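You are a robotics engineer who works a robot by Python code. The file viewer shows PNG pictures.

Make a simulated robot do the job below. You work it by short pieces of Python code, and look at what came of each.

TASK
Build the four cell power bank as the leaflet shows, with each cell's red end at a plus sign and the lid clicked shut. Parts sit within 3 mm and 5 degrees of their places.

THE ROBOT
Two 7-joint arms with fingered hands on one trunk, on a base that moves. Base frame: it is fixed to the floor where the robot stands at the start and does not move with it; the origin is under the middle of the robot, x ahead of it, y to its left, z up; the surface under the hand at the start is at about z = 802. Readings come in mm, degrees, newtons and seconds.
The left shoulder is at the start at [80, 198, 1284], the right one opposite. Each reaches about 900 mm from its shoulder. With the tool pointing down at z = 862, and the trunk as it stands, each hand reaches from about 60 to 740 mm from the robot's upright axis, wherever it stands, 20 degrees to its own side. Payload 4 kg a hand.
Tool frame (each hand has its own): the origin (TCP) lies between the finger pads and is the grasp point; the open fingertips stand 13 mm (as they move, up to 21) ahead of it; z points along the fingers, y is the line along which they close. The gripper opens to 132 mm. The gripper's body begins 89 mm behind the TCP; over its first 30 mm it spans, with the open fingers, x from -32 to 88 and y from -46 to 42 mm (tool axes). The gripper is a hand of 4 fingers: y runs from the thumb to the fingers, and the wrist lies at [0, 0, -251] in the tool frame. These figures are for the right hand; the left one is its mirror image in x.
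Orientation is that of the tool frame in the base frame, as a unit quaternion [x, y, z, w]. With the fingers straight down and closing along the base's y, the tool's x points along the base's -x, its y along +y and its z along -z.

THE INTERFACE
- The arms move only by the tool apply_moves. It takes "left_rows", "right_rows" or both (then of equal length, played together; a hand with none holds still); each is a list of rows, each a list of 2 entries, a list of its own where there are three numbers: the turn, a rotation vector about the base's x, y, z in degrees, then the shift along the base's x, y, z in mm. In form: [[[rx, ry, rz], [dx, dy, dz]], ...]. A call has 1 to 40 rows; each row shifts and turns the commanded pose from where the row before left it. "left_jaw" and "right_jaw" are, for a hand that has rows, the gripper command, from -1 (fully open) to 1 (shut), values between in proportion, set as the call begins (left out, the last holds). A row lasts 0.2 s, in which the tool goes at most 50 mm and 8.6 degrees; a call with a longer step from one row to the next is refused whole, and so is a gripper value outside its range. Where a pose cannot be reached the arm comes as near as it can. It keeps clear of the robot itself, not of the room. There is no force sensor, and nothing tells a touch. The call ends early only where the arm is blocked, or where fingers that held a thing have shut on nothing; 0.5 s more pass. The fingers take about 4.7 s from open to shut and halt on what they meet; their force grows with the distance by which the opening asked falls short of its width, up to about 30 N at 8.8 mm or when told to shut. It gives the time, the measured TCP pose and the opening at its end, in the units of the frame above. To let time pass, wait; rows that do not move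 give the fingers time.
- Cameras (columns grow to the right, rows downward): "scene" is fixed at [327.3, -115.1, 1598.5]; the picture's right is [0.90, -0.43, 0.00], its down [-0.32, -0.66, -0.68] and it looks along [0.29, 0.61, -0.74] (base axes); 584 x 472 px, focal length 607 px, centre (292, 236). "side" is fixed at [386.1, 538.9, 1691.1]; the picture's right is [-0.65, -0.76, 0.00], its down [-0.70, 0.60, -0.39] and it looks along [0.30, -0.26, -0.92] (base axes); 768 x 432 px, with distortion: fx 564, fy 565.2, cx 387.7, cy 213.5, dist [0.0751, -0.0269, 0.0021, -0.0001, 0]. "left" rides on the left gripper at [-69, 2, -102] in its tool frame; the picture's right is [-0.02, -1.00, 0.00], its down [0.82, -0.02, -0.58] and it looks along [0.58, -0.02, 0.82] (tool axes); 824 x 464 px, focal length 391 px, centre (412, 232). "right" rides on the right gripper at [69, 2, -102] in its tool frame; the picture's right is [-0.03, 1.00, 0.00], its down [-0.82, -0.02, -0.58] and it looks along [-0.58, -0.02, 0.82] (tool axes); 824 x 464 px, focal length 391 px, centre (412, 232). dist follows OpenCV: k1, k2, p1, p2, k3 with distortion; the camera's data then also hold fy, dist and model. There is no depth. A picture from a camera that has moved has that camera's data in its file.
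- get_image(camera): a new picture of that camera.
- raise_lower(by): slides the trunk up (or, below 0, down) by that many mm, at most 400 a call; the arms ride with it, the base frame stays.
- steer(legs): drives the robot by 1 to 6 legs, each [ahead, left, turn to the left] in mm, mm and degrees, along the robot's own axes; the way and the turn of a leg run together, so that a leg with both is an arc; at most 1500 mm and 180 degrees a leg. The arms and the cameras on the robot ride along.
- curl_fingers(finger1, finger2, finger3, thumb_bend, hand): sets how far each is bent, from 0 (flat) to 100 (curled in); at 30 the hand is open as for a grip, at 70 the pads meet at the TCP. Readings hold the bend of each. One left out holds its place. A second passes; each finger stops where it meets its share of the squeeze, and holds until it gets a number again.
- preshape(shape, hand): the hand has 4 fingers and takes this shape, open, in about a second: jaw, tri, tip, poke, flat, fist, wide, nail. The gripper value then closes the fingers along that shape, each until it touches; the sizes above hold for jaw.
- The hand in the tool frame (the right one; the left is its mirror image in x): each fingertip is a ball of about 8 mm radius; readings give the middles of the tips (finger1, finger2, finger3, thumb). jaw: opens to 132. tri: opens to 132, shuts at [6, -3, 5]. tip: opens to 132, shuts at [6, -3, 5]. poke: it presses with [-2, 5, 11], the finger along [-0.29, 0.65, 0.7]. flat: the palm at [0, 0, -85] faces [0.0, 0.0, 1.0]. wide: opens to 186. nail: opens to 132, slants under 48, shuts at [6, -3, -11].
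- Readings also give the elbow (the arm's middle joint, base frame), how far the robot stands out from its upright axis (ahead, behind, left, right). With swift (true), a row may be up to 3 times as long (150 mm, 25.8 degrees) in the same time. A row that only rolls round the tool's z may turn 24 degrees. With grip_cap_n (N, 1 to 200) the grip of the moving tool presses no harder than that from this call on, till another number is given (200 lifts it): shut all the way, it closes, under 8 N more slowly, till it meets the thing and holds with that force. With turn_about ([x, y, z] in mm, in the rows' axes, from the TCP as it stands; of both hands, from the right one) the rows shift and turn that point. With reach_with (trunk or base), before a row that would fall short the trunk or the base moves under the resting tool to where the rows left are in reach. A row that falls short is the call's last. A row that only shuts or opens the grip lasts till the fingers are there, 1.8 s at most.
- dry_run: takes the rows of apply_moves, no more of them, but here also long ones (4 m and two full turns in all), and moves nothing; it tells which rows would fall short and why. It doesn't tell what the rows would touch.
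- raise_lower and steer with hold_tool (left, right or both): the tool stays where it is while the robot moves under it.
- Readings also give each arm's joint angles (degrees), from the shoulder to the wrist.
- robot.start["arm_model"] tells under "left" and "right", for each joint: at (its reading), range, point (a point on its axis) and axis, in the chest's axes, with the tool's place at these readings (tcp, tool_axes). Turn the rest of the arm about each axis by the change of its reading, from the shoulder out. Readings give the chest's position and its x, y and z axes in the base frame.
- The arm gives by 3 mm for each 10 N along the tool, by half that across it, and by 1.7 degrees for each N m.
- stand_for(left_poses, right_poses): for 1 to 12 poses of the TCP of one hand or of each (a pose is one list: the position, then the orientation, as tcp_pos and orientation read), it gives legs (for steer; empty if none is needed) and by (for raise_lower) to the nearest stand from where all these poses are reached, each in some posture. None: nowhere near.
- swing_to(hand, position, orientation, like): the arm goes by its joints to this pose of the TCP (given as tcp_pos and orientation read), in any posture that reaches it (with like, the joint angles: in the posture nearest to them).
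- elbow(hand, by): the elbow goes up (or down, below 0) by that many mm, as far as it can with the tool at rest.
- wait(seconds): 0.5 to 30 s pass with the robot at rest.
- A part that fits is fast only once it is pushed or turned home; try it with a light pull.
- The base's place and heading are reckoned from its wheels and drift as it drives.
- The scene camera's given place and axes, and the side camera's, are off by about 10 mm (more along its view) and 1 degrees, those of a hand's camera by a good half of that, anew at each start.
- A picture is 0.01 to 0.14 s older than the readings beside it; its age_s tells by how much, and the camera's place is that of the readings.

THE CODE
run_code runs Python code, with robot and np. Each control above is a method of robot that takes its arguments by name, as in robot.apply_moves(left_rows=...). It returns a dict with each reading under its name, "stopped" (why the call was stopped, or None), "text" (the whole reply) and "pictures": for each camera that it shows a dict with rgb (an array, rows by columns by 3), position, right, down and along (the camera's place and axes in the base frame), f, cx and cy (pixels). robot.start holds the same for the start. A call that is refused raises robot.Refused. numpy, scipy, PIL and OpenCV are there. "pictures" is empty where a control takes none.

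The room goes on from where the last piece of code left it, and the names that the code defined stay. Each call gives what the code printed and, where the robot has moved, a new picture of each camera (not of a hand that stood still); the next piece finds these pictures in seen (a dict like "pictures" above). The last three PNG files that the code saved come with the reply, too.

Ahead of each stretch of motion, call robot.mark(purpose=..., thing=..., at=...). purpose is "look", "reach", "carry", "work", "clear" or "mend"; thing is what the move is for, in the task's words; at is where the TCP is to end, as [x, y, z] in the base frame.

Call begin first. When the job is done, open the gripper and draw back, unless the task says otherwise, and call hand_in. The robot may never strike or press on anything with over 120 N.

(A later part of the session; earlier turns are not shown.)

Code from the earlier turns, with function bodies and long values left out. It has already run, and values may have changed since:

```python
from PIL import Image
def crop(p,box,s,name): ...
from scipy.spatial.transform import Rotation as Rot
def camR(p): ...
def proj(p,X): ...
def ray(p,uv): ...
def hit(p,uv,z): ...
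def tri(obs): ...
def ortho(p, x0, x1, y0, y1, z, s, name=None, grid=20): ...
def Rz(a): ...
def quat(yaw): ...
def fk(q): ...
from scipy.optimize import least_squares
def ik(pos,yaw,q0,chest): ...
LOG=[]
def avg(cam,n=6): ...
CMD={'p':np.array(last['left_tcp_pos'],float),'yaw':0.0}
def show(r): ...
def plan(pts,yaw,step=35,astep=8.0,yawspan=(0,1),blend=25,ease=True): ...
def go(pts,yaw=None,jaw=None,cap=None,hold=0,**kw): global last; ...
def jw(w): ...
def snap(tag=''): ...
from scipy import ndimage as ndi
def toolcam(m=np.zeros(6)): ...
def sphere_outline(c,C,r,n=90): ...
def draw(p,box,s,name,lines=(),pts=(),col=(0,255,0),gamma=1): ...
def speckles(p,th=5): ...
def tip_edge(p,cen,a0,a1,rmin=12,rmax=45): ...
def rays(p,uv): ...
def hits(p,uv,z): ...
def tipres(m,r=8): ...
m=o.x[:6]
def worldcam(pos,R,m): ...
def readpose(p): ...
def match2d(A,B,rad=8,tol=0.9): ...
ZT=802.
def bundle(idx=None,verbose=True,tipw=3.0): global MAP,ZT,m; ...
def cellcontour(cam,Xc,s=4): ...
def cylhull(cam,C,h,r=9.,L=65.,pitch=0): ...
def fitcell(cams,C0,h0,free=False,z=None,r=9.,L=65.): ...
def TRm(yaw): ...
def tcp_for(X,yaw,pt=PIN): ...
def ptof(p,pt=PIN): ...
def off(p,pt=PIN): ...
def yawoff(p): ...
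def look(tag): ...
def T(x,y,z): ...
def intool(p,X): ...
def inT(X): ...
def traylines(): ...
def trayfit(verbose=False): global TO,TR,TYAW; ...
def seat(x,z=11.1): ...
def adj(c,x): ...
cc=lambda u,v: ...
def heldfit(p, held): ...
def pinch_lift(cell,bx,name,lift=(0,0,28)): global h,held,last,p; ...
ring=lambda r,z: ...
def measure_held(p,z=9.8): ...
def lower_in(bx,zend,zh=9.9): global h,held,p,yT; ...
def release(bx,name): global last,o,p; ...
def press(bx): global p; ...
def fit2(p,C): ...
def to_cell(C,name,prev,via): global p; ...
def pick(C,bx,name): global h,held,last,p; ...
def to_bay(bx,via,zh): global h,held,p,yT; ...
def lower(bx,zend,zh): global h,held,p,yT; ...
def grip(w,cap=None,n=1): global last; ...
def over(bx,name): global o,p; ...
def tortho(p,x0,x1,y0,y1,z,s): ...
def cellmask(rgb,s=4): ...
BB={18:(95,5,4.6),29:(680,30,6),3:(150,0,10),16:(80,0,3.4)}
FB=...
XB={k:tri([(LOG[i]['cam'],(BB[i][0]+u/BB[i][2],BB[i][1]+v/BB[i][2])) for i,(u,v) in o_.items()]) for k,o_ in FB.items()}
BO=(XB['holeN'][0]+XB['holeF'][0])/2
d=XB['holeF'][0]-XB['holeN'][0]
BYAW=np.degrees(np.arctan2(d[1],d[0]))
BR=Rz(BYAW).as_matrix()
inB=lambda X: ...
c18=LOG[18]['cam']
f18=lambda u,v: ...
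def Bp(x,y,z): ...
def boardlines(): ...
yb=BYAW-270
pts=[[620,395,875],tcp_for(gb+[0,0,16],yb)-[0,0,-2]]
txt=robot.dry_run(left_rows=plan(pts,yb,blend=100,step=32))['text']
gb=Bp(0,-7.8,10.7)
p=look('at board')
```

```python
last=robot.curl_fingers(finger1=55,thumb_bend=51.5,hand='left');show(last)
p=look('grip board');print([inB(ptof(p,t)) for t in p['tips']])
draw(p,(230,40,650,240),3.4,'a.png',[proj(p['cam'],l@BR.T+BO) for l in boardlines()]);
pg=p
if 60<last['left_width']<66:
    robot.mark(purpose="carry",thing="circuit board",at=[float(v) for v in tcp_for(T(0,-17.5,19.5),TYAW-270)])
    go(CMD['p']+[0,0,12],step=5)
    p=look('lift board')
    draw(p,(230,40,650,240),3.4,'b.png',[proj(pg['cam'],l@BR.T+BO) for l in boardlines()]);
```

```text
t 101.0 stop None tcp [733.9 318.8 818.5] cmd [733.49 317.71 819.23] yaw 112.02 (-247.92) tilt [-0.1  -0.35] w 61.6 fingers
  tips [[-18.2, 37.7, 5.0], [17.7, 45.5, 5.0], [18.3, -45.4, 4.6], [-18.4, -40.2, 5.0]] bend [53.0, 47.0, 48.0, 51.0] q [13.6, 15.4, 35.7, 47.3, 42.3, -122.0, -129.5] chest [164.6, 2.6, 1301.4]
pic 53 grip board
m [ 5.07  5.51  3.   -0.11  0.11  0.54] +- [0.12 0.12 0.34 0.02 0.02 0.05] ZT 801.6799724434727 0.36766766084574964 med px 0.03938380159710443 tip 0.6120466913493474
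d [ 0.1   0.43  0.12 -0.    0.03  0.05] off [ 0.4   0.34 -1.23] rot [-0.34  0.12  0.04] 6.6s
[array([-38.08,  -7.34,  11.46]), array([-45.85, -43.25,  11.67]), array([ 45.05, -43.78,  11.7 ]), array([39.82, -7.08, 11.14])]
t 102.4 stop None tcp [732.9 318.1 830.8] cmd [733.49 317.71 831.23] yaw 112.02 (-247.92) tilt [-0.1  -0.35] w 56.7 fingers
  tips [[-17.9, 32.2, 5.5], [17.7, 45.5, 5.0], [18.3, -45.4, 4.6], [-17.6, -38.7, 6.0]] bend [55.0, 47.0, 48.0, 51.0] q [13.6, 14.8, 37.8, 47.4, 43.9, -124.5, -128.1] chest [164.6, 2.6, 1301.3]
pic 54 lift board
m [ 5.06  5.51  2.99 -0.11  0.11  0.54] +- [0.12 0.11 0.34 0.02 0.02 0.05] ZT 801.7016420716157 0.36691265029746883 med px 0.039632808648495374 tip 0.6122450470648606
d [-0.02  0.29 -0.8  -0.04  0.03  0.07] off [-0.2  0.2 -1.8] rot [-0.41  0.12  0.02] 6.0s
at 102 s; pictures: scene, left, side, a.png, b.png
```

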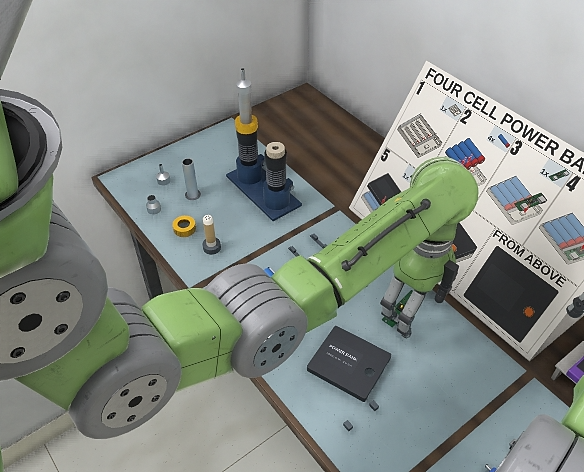

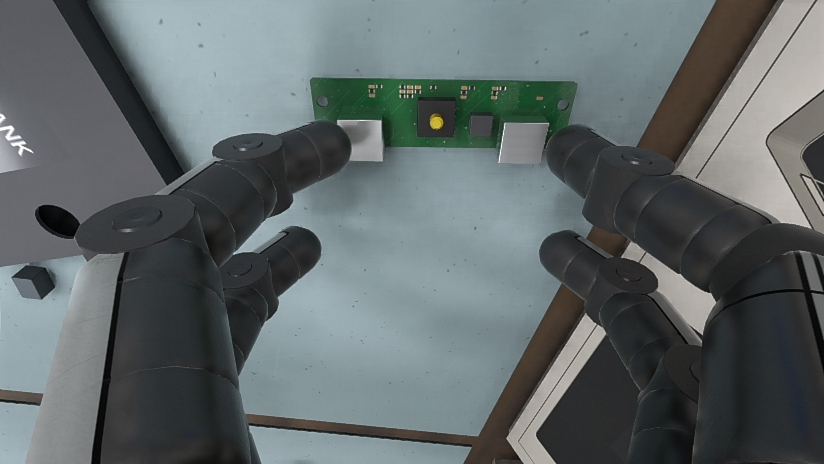

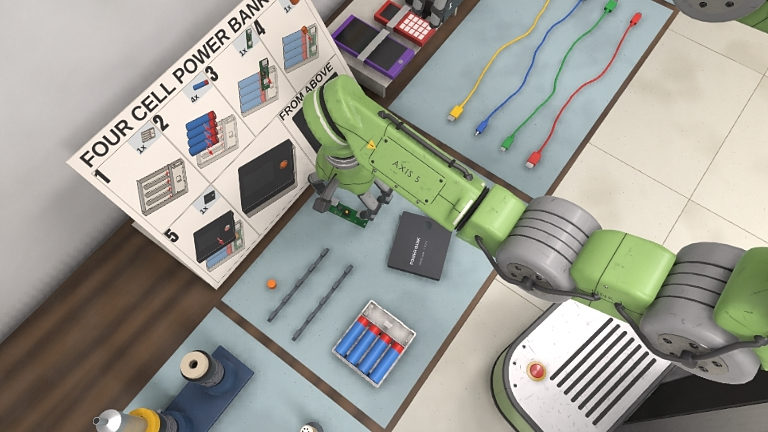

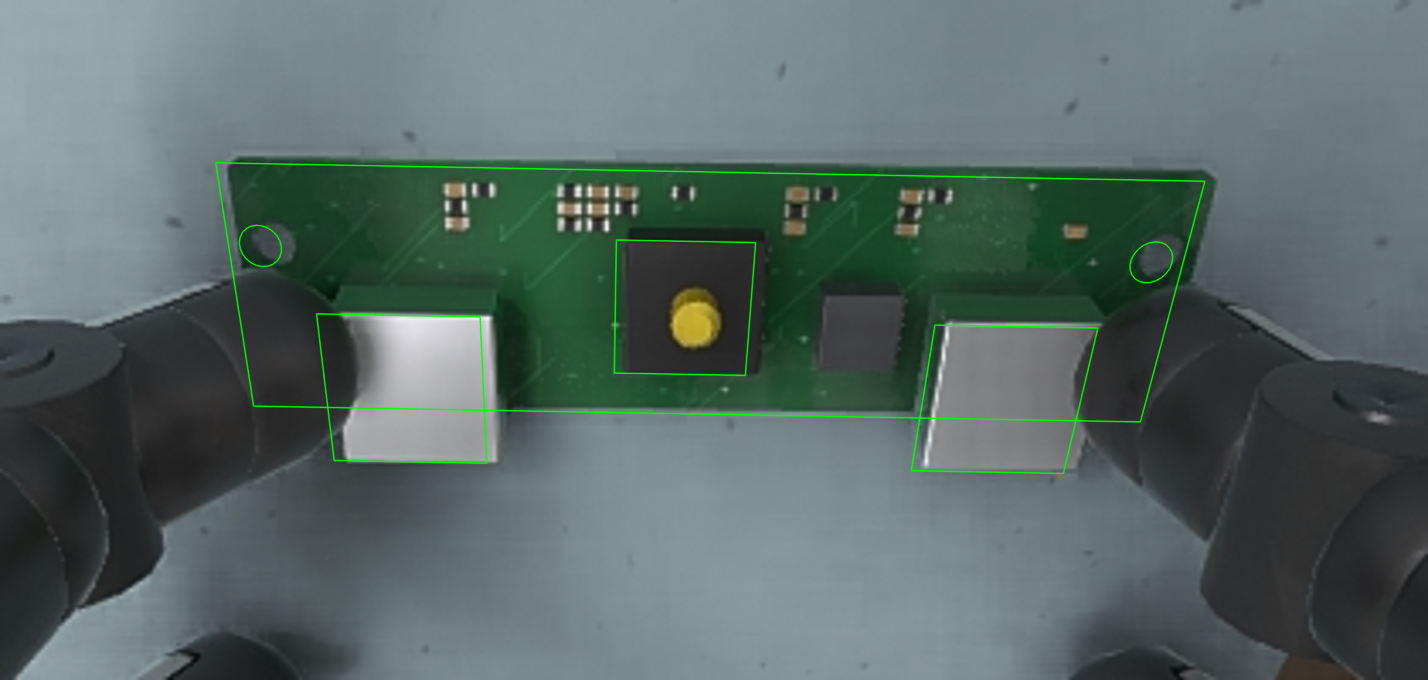

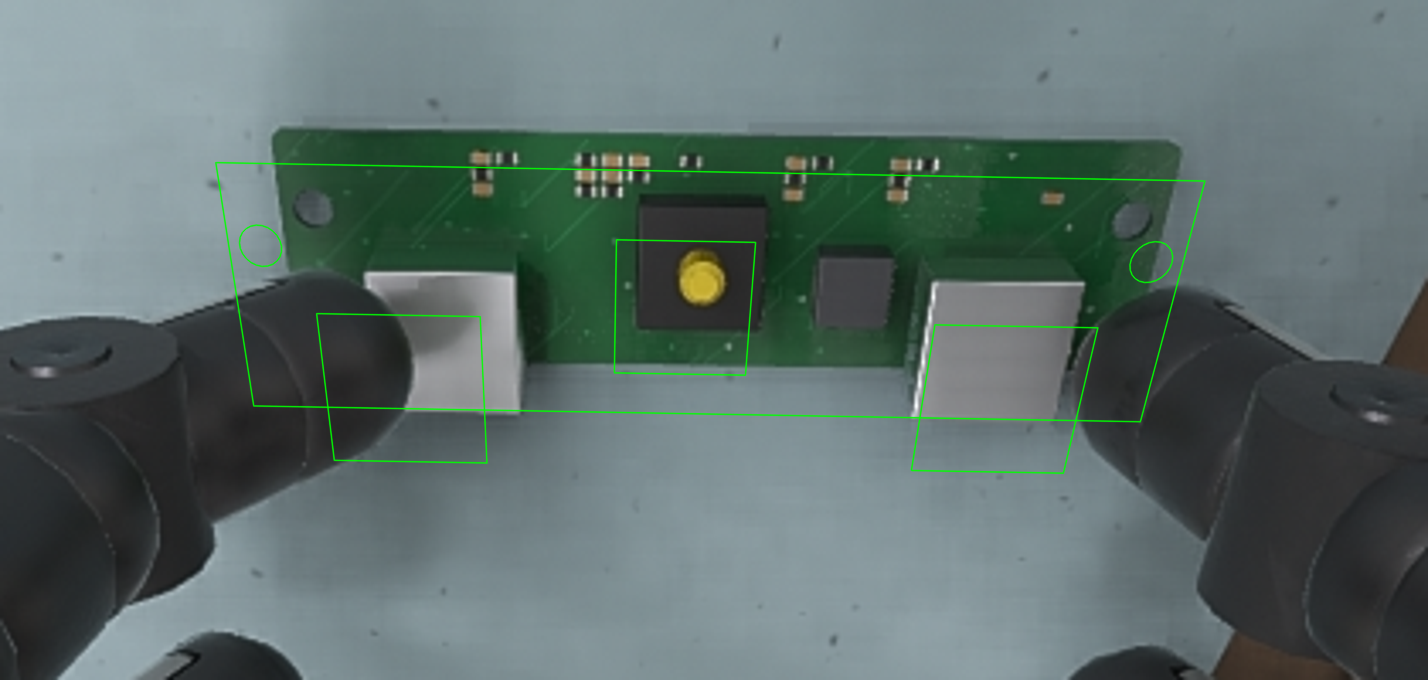

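```python
def edgefit(cam,lines,t0,R0_,dof=(0,1,5),rads=(9,4,2,1.5),ds=0.8,th=4,prior=None,excl=None):
    P=[];D=[]
    for l in lines:
        for a,b in zip(l[:-1],l[1:]):
            L=np.linalg.norm(b-a);n=max(1,int(L/ds))
            for s in (np.arange(n)+.5)/n:
                if L>5 and min(s,1-s)*L<1: continue
                P.append(a+s*(b-a));D.append((b-a)/L)
    P=np.array(P);D=np.array(D);img=ndi.gaussian_filter(np.asarray(cam['rgb'],float),(0.6,0.6,0));dof=list(dof)
    def pose(x):
        v=np.zeros(6);v[dof]=x;return t0+R0_@v[:3],R0_@Rot.from_rotvec(np.radians(v[3:])).as_matrix()
    x=np.zeros(len(dof))
    for rad in rads:
        t,R=pose(x);uv=proj(cam,P@R.T+t);d=proj(cam,(P+.1*D)@R.T+t)-uv;d/=np.linalg.norm(d,axis=1)[:,None];nr=np.c_[-d[:,1],d[:,0]]
        s=np.arange(-rad-.5,rad+.51,.1);Q=uv[:,None]+s[None,:,None]*nr[:,None]
        V=np.stack([ndi.map_coordinates(img[...,k],[Q[...,1]-.5,Q[...,0]-.5],order=3,mode='nearest') for k in range(3)],-1)
        g=np.linalg.norm(V[:,10:]-V[:,:-10],axis=-1);j=g.argmax(1);sb=s[5:-5][j]
        ok=(g.max(1)>th*1.7)&(j>0)&(j<g.shape[1]-1)&(uv[:,1]>3)&(uv[:,0]>3)&(uv[:,1]<460)&(uv[:,0]<820)
        if excl is not None: ok&=~excl[np.clip(uv[:,1].astype(int),0,463),np.clip(uv[:,0].astype(int),0,823)]
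        tg=uv+sb[:,None]*nr
        def f(x):
            t,R=pose(x);r=((proj(cam,P[ok]@R.T+t)-tg[ok])*nr[ok]).sum(1)
            return r if prior is None else np.r_[r,x/np.array(prior)]
        o_=least_squares(f,x,loss='cauchy',f_scale=max(rad/5,.3));x=o_.x
    print('edgefit',x,'n',ok.sum(),'/',len(P),'med',np.median(np.abs(o_.fun)).round(2))
    return pose(x)
for i in (52,53,54):
    t,R=edgefit(LOG[i]['cam'],boardlines(),BO,BR,dof=range(6))
t,R=edgefit(p['cam'],boardlines(),BO,BR);BO,BR=t,R;BYAW=Rot.from_matrix(BR).as_rotvec(degrees=True)[2];print(BO,BYAW)
draw(p,(230,40,650,240),3.4,'b.png',[proj(p['cam'],l@BR.T+BO) for l in boardlines()]);
s2=avg('side');crop(s2,(300,130,410,240),9,'c.png')
```

```text
edgefit [ 0.02  0.41  0.12 -1.46 -0.04 -0.  ] n 351 / 466 med 0.3
edgefit [ 0.92  0.68  0.25 -1.14 -0.1   0.3 ] n 307 / 466 med 0.24
edgefit [ 1.43  0.19  0.31 -1.04 -0.    0.18] n 349 / 466 med 0.25
edgefit [1.46 0.14 0.16] n 349 / 466 med 0.4
[725.95 342.52 801.69] 22.247500217634652
at 102 s; pictures: b.png, c.png
```

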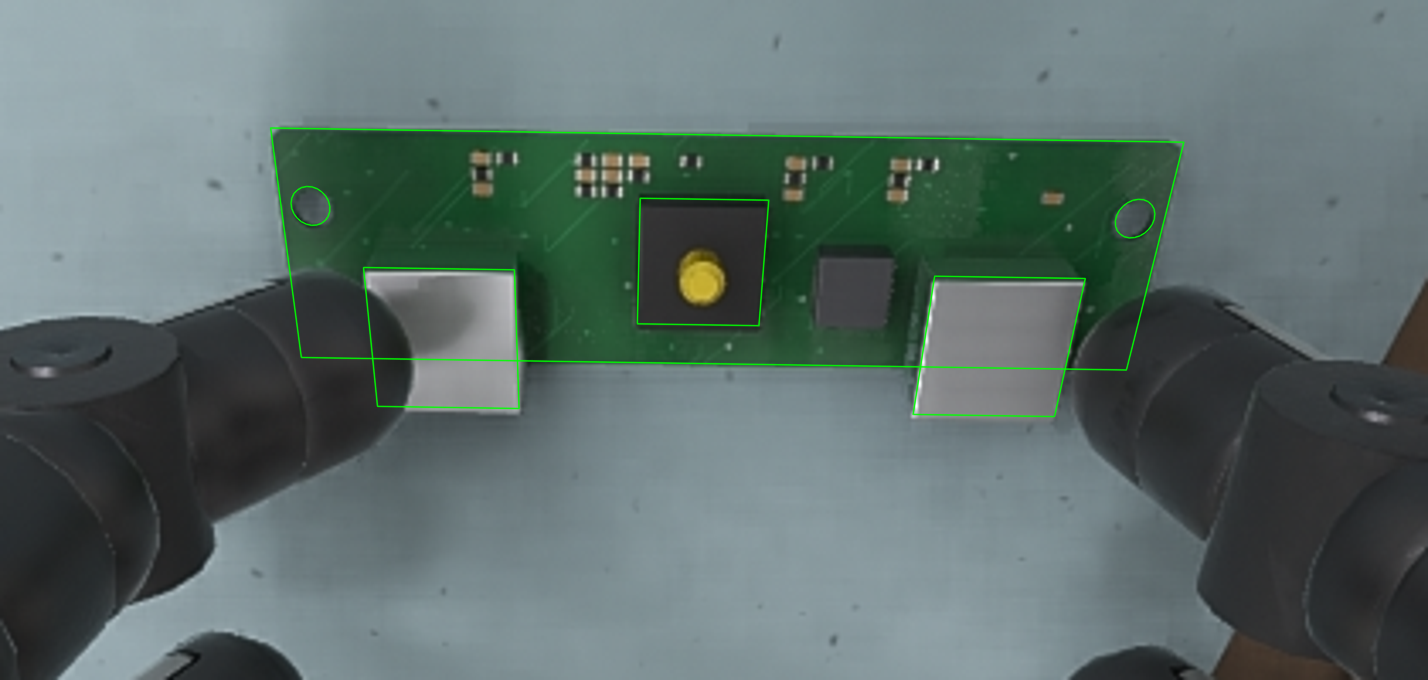

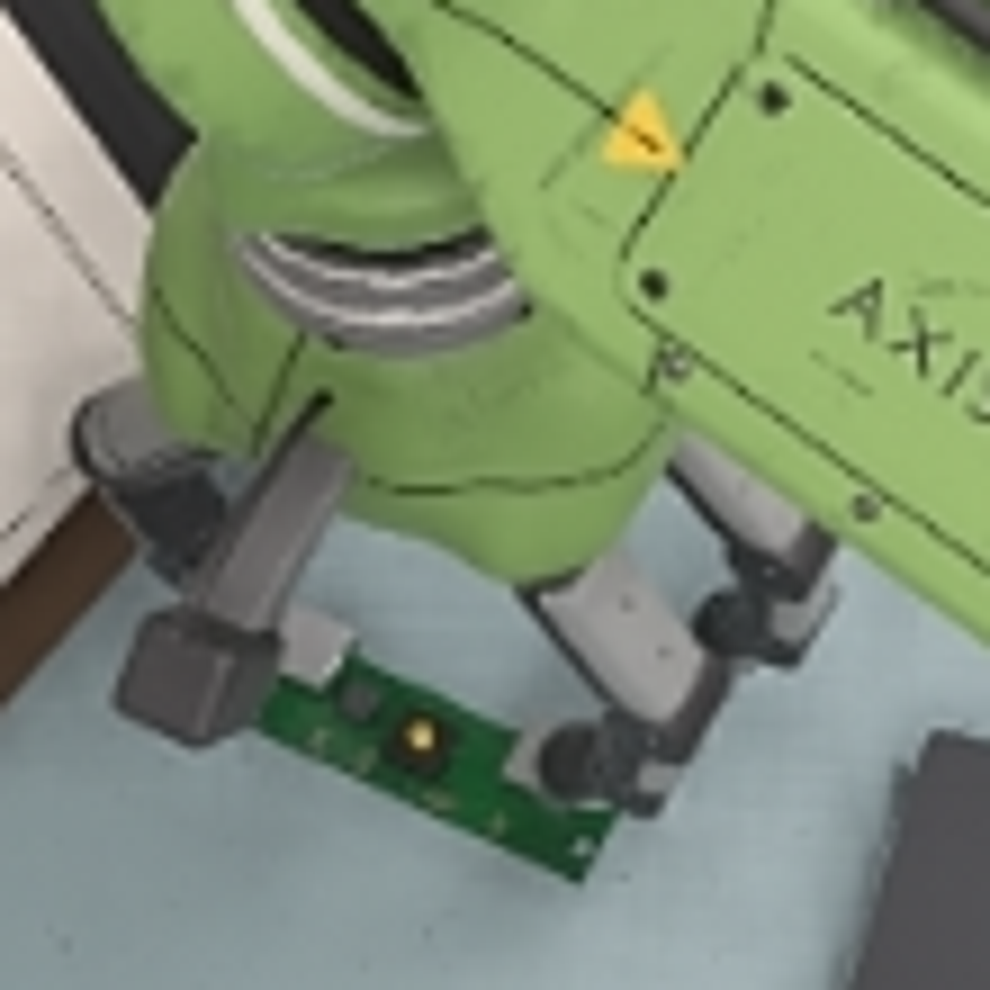

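```python
def bl2():
    L=[[(-41.25,-15.05,1.6),(-33,-15.05,1.6)],[(-19,-15.05,1.6),(18,-15.05,1.6)],[(33,-15.05,1.6),(41.25,-15.05,1.6)],[(-40,6.95,0),(40,6.95,0)],[(-41.25,-3,1.6),(-41.25,6.95,1.6)],[(41.25,-3,1.6),(41.25,6.95,1.6)]]
    for s in(-1,1):L.append([(s*31,-17.3,7.8),(s*19.15,-17.3,7.8),(s*19.15,-3.55,7.8),(s*31,-3.55,7.8)])
    L.append([(-7.8,2.1,4.6),(-7.8,-9.8,4.6),(3.85,-9.8,4.6),(3.85,2.1,4.6)])
    return [np.array(l,float) for l in L]
edgefit(p['cam'],bl2(),BO,BR,dof=range(6),rads=(3,1.5))
BO,BR=edgefit(p['cam'],bl2(),BO,BR,rads=(3,1.5));BYAW=Rot.from_matrix(BR).as_rotvec(degrees=True)[2]
gb=Bp(0,-7.8,9.8)
robot.mark(purpose="mend",thing="circuit board",at=[float(v) for v in tcp_for(gb,yb)])
go(tcp_for(gb,yb)-off(p),jaw=jw(70),cap=3,step=2.2)
p=look('at board 2');print(inB(ptof(p)),[inB(ptof(p,t)) for t in p['tips']])
edgefit(p['cam'],bl2(),BO,BR,dof=range(6),rads=(6,3,1.5))
draw(p,(230,40,650,240),3.4,'a.png',[proj(p['cam'],l@BR.T+BO) for l in boardlines()]);
```

```text
edgefit [-0.02 -0.25  0.23  1.35 -0.01  0.05] n 275 / 292 med 0.17
edgefit [-0.02 -0.35  0.  ] n 275 / 292 med 0.24
t 104.9 stop None tcp [736.  319.6 816.6] cmd [735.98 318.09 818.29] yaw 112.02 (-247.92) tilt [-0.1  -0.35] w 70.5 tip
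  tips [[-18.9, 43.2, 6.0], [17.3, 43.2, 4.6], [18.0, -42.9, 5.0], [-18.0, -42.3, 6.2]] bend [49.0, 48.0, 49.0, 49.0] q [13.6, 16.1, 35.2, 46.7, 42.0, -121.4, -129.9] chest [164.6, 2.6, 1301.4]
pic 55 at board 2
m [ 5.06  5.51  2.99 -0.11  0.11  0.54] +- [0.12 0.11 0.33 0.02 0.02 0.05] ZT 801.7046035206889 0.3661275977035705 med px 0.04014816889877692 tip 0.6125219459322487
d [-0.12 -0.11 -0.29 -0.01  0.01  0.06] off [-0.32  0.18 -1.81] rot [-0.39  0.15  0.02] 2.9s
[-0.12 -7.77  9.79] [array([-43.32,  -6.76,   9.  ]), array([-43.41, -42.95,  10.6 ]), array([ 42.69, -43.88,   9.77]), array([42.17, -7.88,  8.38])]
edgefit [-0.    0.09  0.17  1.16 -0.14  0.08] n 285 / 292 med 0.21
at 105 s; pictures: scene, left, side, a.png
```

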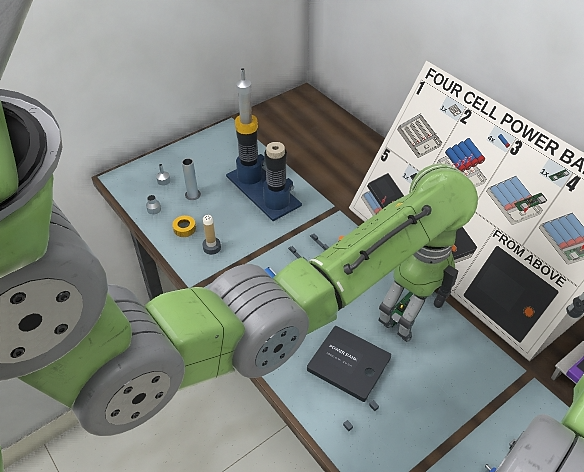

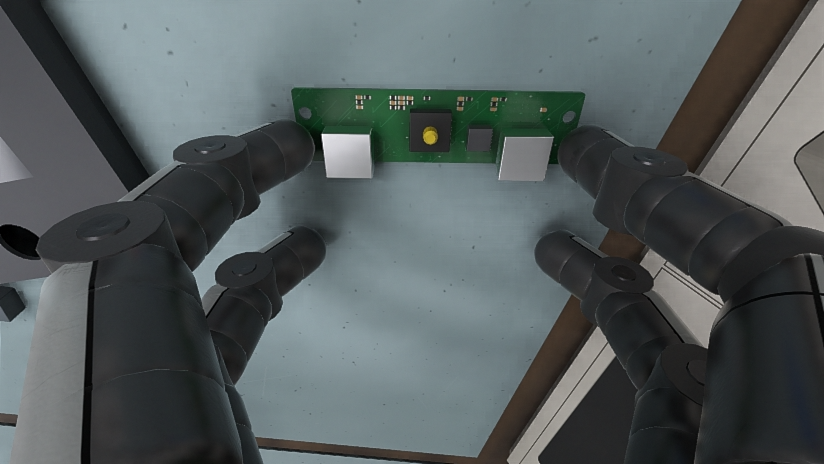

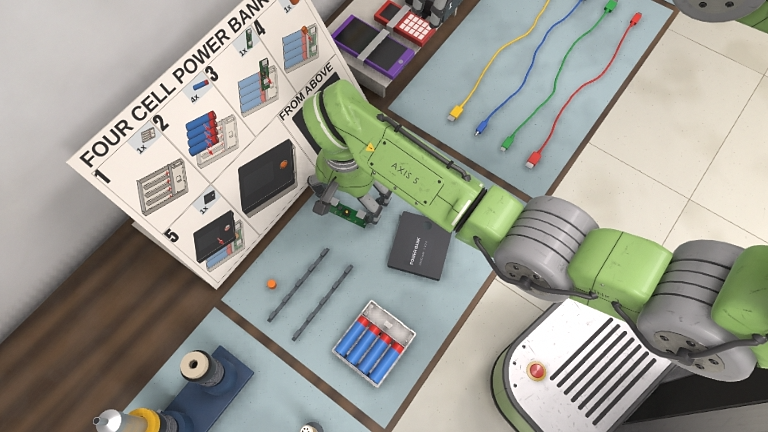

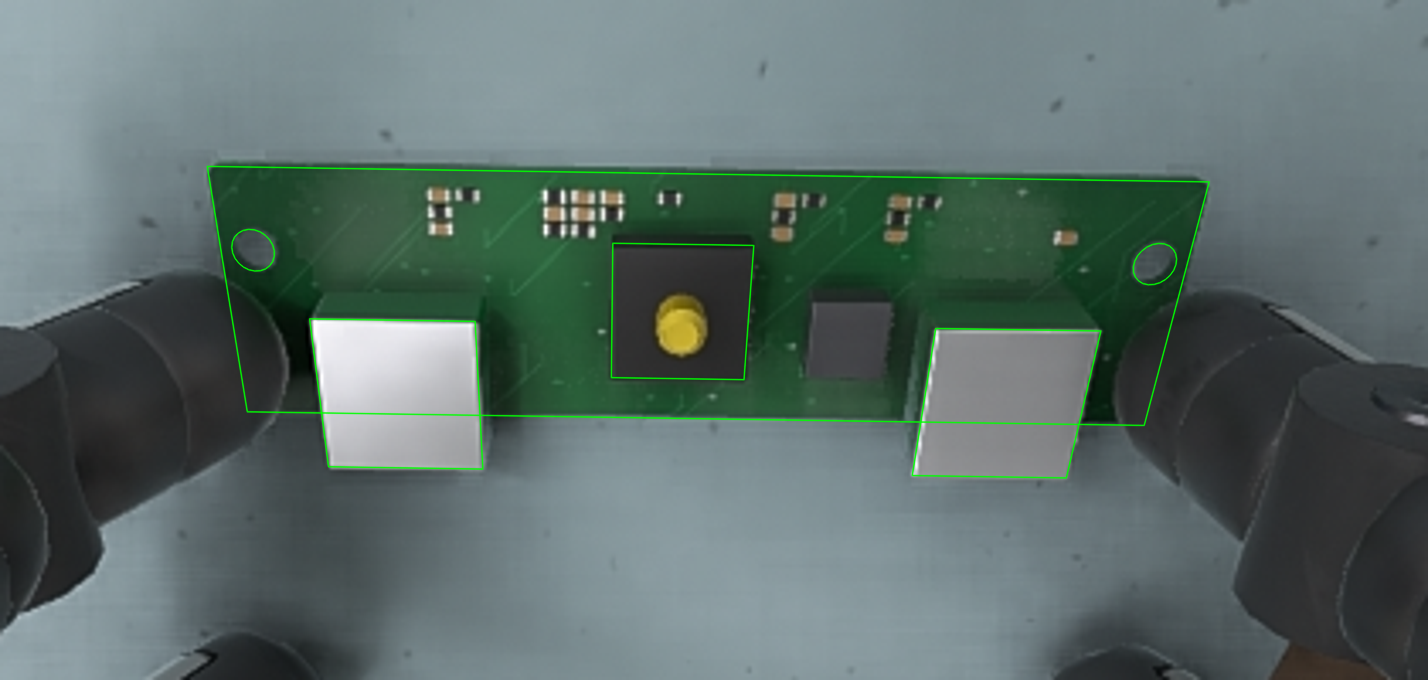

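```python
go(CMD['p']+[0,0,-0.8],jaw=jw(60),cap=3,step=0.3,hold=3,ease=False)
p=look('grip board 2');print(inB(ptof(p)),[inB(ptof(p,t)) for t in p['tips']])
edgefit(p['cam'],bl2(),BO,BR,dof=range(6),rads=(8,3,1.5))
draw(p,(230,40,650,240),3.4,'a.png',[proj(p['cam'],l@BR.T+BO) for l in boardlines()]);
```

```text
t 106.7 stop None tcp [735.8 317.2 817. ] cmd [735.98 318.09 817.49] yaw 112.18 (-247.92) tilt [-0.35 -0.32] w 61.4 tip
  tips [[-18.9, 40.1, 5.0], [17.9, 35.2, 5.1], [17.5, -35.1, 5.1], [-18.1, -40.6, 4.2]] bend [51.0, 54.0, 54.0, 51.0] q [13.5, 16.1, 35.2, 46.7, 42.0, -121.4, -129.9] chest [164.5, 2.6, 1301.4]
pic 56 grip board 2
m [ 5.04  5.52  2.98 -0.11  0.11  0.54] +- [0.11 0.11 0.33 0.02 0.02 0.05] ZT 801.7140425888464 0.3654097764524342 med px 0.040206164709698344 tip 0.6152812898094808
d [-0.8   0.45 -0.46 -0.03 -0.02 -0.03] off [-0.93 -0.15 -1.51] rot [-0.36  0.24 -0.01] 5.2s
[-0.81 -7.85  9.29] [array([-40.9 ,  -6.82,   9.54]), array([-36.12, -43.64,   9.57]), array([ 34.18, -43.45,   9.12]), array([39.8 , -7.87,  9.84])]
edgefit [ 0.04 -0.05  0.18  1.11 -0.07 -0.03] n 274 / 292 med 0.22
at 107 s; pictures: scene, left, side, a.png
```

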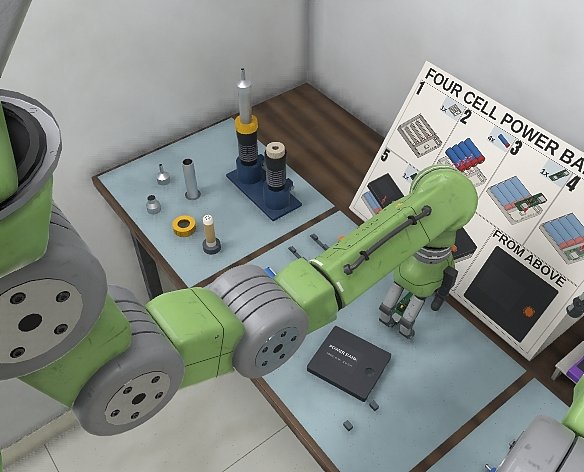

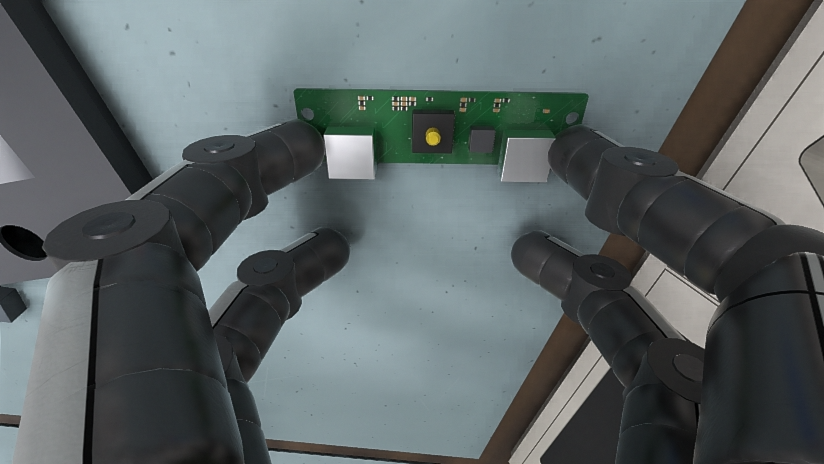

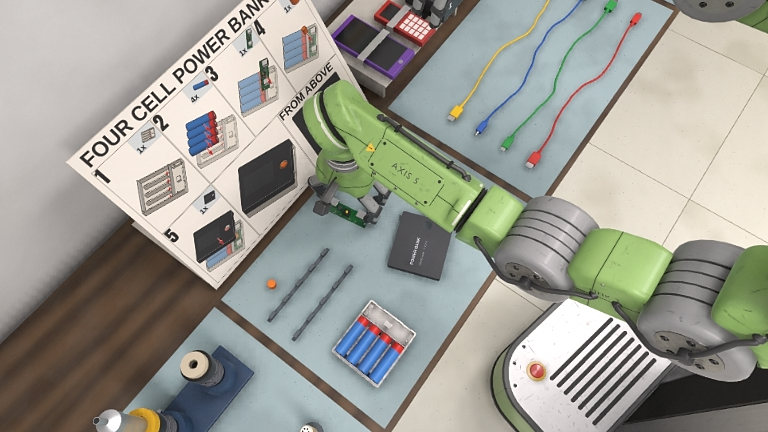

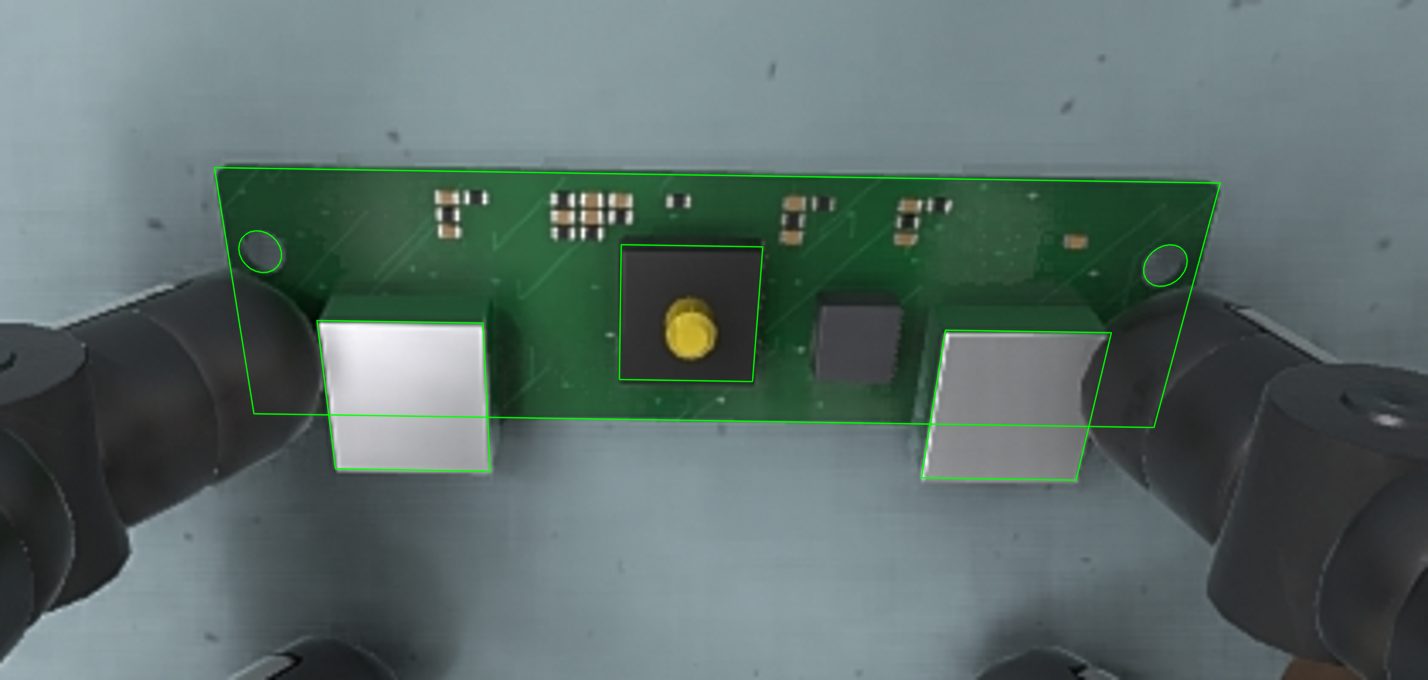

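```python
def board_in_hand(p,guess,rads=(6,3,1.5),excl=None):
    c=toolcam(m);c['rgb']=p['rgb']
    t,R=edgefit(c,bl2(),guess[0],guess[1],dof=range(6),rads=rads,excl=excl)
    print('board in tool',t,Rot.from_matrix(BT0[1].T@R).as_rotvec(degrees=True));return t,R
BT0=(intool(p,BO),p['pose'][1].T@BR);BT=board_in_hand(p,BT0)
robot.mark(purpose="carry",thing="circuit board",at=[float(v) for v in tcp_for(T(0,-17.5,19),TYAW-270)])
go(CMD['p']+[0,0,8],step=3.5)
p=look('lift board 2');BT=board_in_hand(p,BT0,rads=(12,5,2,1.5))
draw(p,(230,40,650,240),3.4,'a.png',[proj(toolcam(m),l@BT0[1].T+BT0[0]) for l in boardlines()]);
```

```text
edgefit [ 0.04 -0.05  0.17  1.11 -0.06 -0.03] n 274 / 292 med 0.22
board in tool [-25.84  -0.88  14.08] [ 1.11 -0.06 -0.03]
t 108.0 stop None tcp [736.8 317.3 823.9] cmd [735.98 318.09 825.49] yaw 112.02 (-247.92) tilt [-0.1  -0.35] w 59.6 tip
  tips [[-18.6, 40.7, 5.8], [17.6, 34.4, 5.3], [17.9, -34.1, 5.0], [-17.6, -38.9, 5.7]] bend [50.0, 54.0, 54.0, 51.0] q [13.6, 15.7, 36.5, 46.8, 42.9, -122.8, -129.0] chest [164.8, 2.7, 1301.3]
pic 57 lift board 2
m [ 5.03  5.52  2.96 -0.11  0.11  0.55] +- [0.11 0.11 0.33 0.02 0.02 0.05] ZT 801.7172405279755 0.36478741559771705 med px 0.04033540808598815 tip 0.6165299617816146
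d [-0.25  0.6   0.2  -0.    0.06  0.06] off [-0.32  0.18 -2.34] rot [-0.4   0.13  0.04] 4.1s
edgefit [-0.38 -0.24 -0.54  3.28  0.35 -0.13] n 253 / 292 med 0.21
board in tool [-25.65  -0.47  14.8 ] [ 3.28  0.35 -0.13]
at 108 s; pictures: scene, left, side, a.png
```

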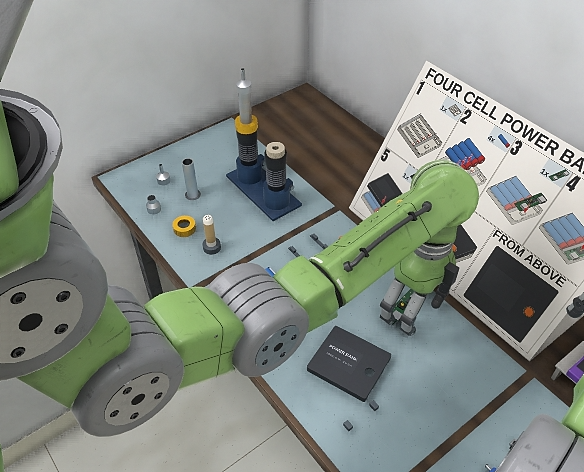

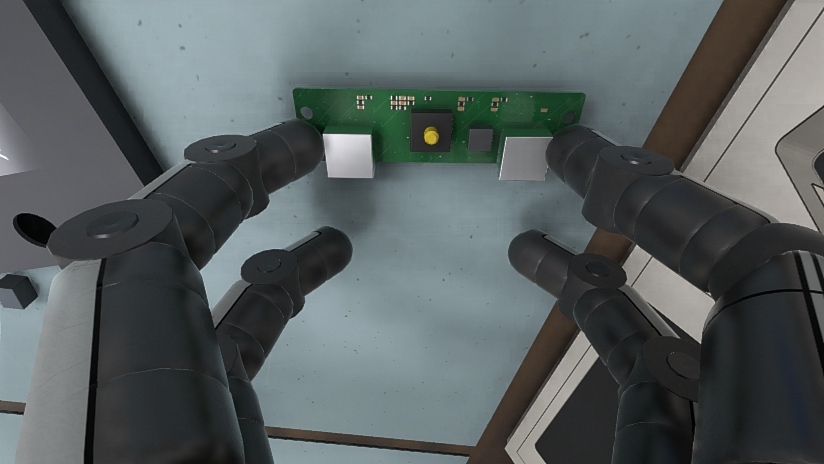

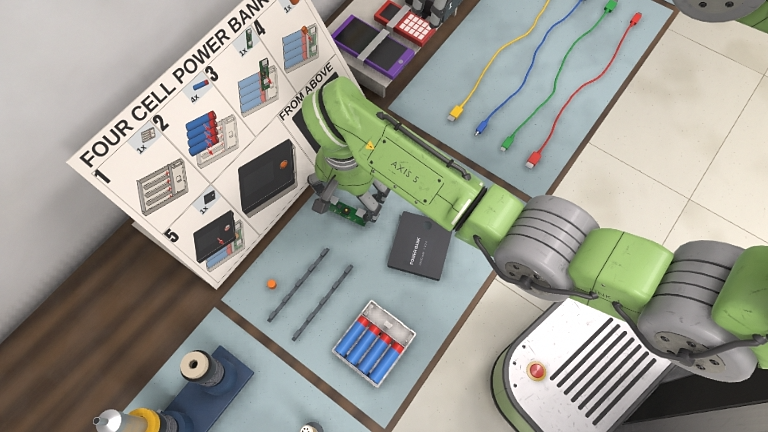

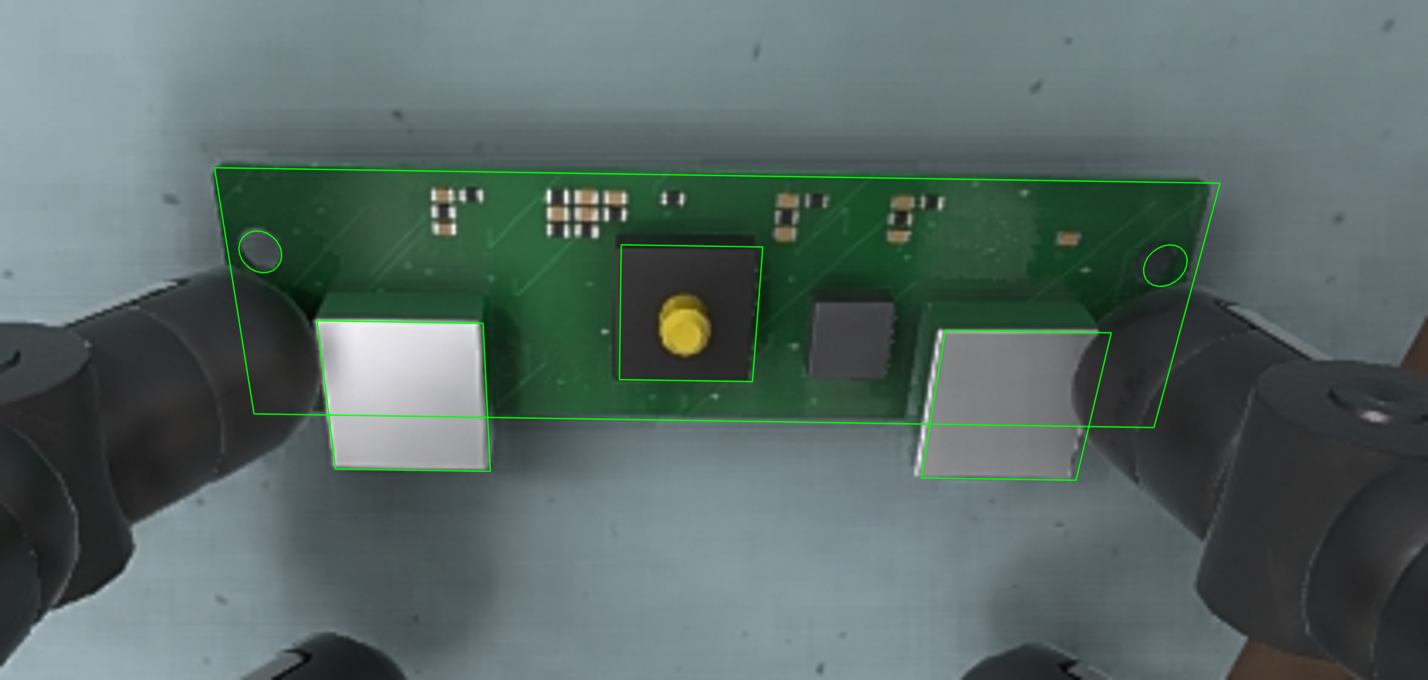

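```python
last=robot.wait(seconds=1);show(last)
p2=snap('board wait');BT2=board_in_hand(p2,BT)
LOG.pop();
```

```text
t 109.0 stop None tcp [736.6 316.8 824.3] cmd [735.98 318.09 825.49] yaw 112.02 (-247.92) tilt [-0.1  -0.35] w 59.7 tip
  tips [[-18.3, 40.2, 6.0], [17.8, 35.0, 5.4], [18.1, -35.4, 5.8], [-17.6, -38.9, 5.7]] bend [50.0, 54.0, 54.0, 52.0] q [13.5, 15.6, 36.6, 46.8, 42.9, -122.9, -128.9] chest [164.7, 2.7, 1301.3]
pic 58 board wait
edgefit [-0.49  0.02 -0.02 -0.51 -0.09  0.13] n 278 / 292 med 0.28
board in tool [-25.66   0.02  14.81] [2.77 0.26 0.  ]
at 109 s; pictures: scene, side
```

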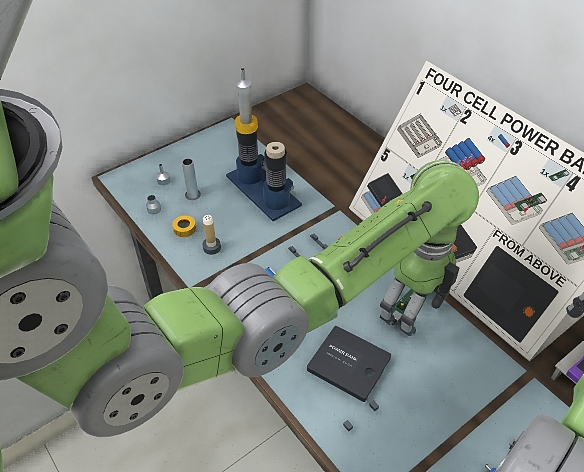

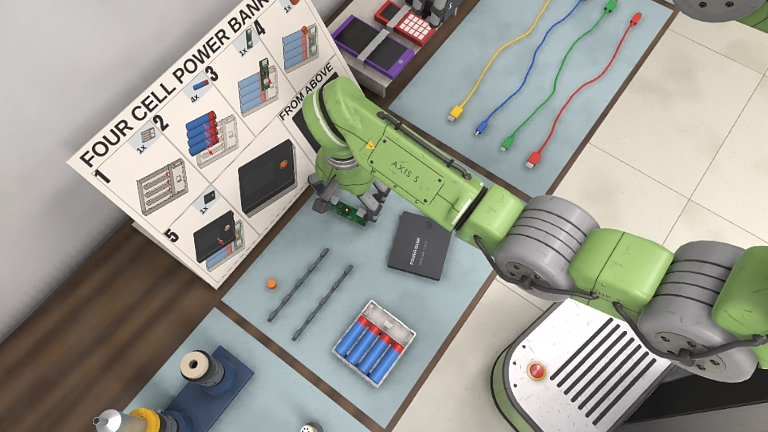

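```python
BT=BT2;trayfit()
def heading_in_world(p,BT): 
    d=p['pose'][1]@BT[1][:,0];return np.degrees(np.arctan2(d[1],d[0]))
yt=CMD['yaw']+TYAW-heading_in_world(p,BT);print(yt)
o=off(p,BT[0]);tg=tcp_for(T(-0.2,-10.5,19),yt,BT[0])-o
pts=[CMD['p']+[-14,5,16],tg+[25,-8,3],tg]
txt=robot.dry_run(left_rows=plan(pts,yt,blend=20,step=24))['text'];print(txt);assert 'every row' in txt and abs(yt+258)<2
go(pts,yaw=yt,blend=20,step=24)
p=look('over pocket');trayfit();BT=board_in_hand(p,BT)
print('board in tray',inT(ptof(p,BT[0])),heading_in_world(p,BT)-TYAW)
def pinlines():
    t=np.linspace(0,2*np.pi,20)
    return [np.c_[x+r*np.cos(t),-9.75+r*np.sin(t),np.full(20,z)]@TR.T+TO for x in(-38.77,38.23) for r,z in((.7,10),(1.6,5.6))]
draw(p,(230,0,650,240),3.4,'a.png',[proj(toolcam(m),l@BT[1].T+BT[0]) for l in boardlines()]+[proj(p['cam'],l) for l in traylines()[:3]+pinlines()]);
```

```text
tray [531.65 423.51 801.72] 11.758457043749193
-258.5682678673062
every row is in reach
left fingertips at the last pose, as now bent (base frame): [[495.0, 398.0, 830.0], [508.0, 364.0, 832.0], [577.0, 378.0, 832.0], [574.0, 414.0, 830.0]]
t 112.6 stop None tcp [539.3 387.2 835.4] cmd [539.08 388.15 837.91] yaw 101.45 (-258.57) tilt [-0.2  -0.43] w 60.6 tip
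  tips [[-18.0, 39.7, 5.5], [18.1, 36.3, 5.3], [18.1, -35.4, 5.8], [-17.7, -39.4, 5.6]] bend [50.0, 53.0, 53.0, 51.0] q [32.4, -22.3, 52.7, 79.4, 55.7, -142.1, -145.5] chest [164.9, 2.0, 1300.9]
pic 58 over pocket
m [ 5.02  5.53  2.95 -0.11  0.11  0.55] +- [0.11 0.11 0.33 0.02 0.02 0.05] ZT 801.7208182276152 0.36395039040668953 med px 0.04025735553112736 tip 0.6176956331123837
d [-0.56  0.33  0.63  0.04 -0.02 -0.03] off [-0.54 -0.86 -1.69] rot [-0.3   0.2  -0.08] 4.5s
tray [531.67 423.51 801.72] 11.759145899102938
edgefit [ 0.21  0.21 -0.03 -1.83 -0.55  0.06] n 278 / 292 med 0.18
board in tool [-25.88  -0.19  14.83] [ 0.93 -0.29  0.06]
board in tray [ -0.43 -11.22  19.63] -0.07426888062571635
at 113 s; pictures: scene, left, side, a.png
```

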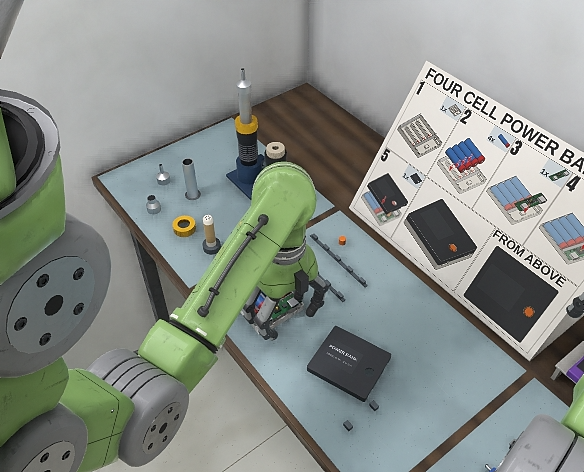

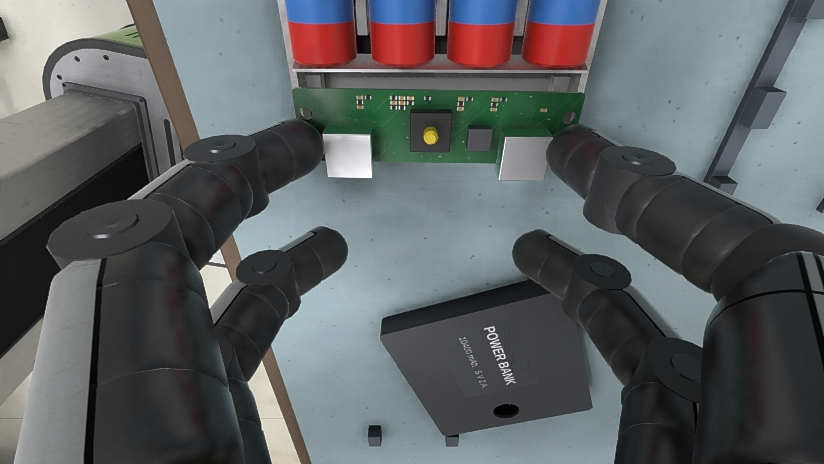

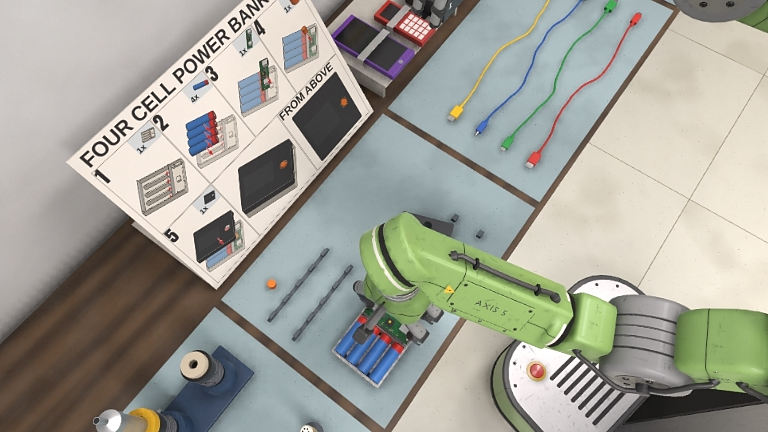

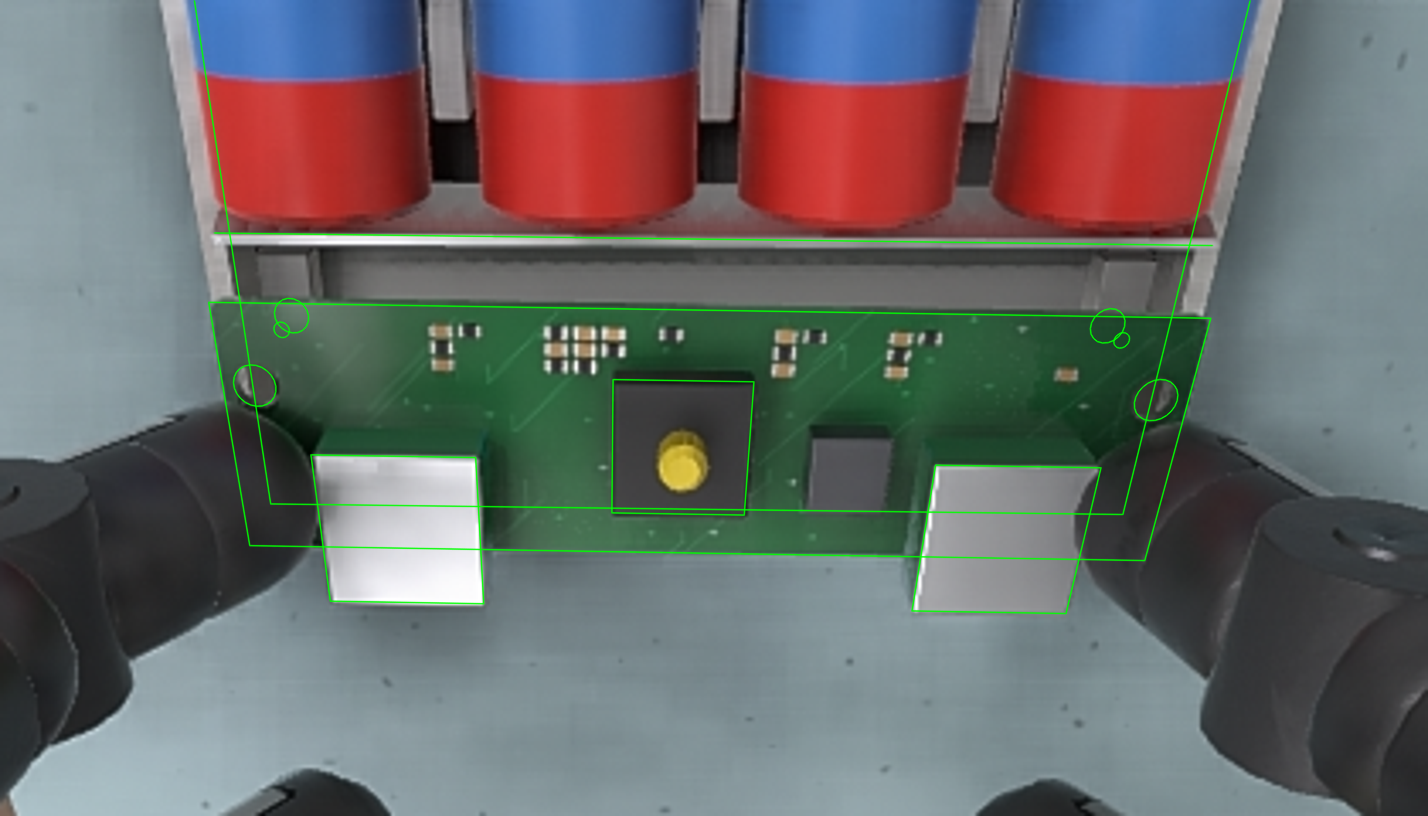

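```python
f58=lambda u,v:(230+u/3.4,v/3.4)
for uv,z in [((433,121),11),((471,121),11),((700,122),11),((734,122),11),((968,123),11),((996,123),11),((229,280),11),((1196,285),11),((205,280),11),((1215,285),11),((214,234),16),((1217,243),16),((700,238),16),((700,246),16)]:print(uv,inT(hit(p['cam'],f58(*uv),ZT+z)))
Image.fromarray(np.vstack([tortho(q,-50,50,-10,16,11,13).transpose(1,0,2) for q in (p,LOG[2],LOG[1])])).save('a.png')
```

```text
(433, 121) [-23.53   7.9   11.  ]
(471, 121) [-20.36   7.94  11.  ]
(700, 122) [-1.29  8.08 11.  ]
(734, 122) [ 1.54  8.11 11.  ]
(968, 123) [20.99  8.26 11.  ]
(996, 123) [23.32  8.29 11.  ]
(229, 280) [-42.61  -5.12  11.  ]
(1196, 285) [43.32 -4.51 11.  ]
(205, 280) [-44.75  -5.15  11.  ]
(1215, 285) [45.   -4.49 11.  ]
(214, 234) [-41.83  -0.08  16.  ]
(1217, 243) [42.11  0.21 16.  ]
(700, 238) [-1.14  0.09 16.  ]
(700, 246) [-1.11 -0.55 16.  ]
at 113 s; pictures: a.png
```

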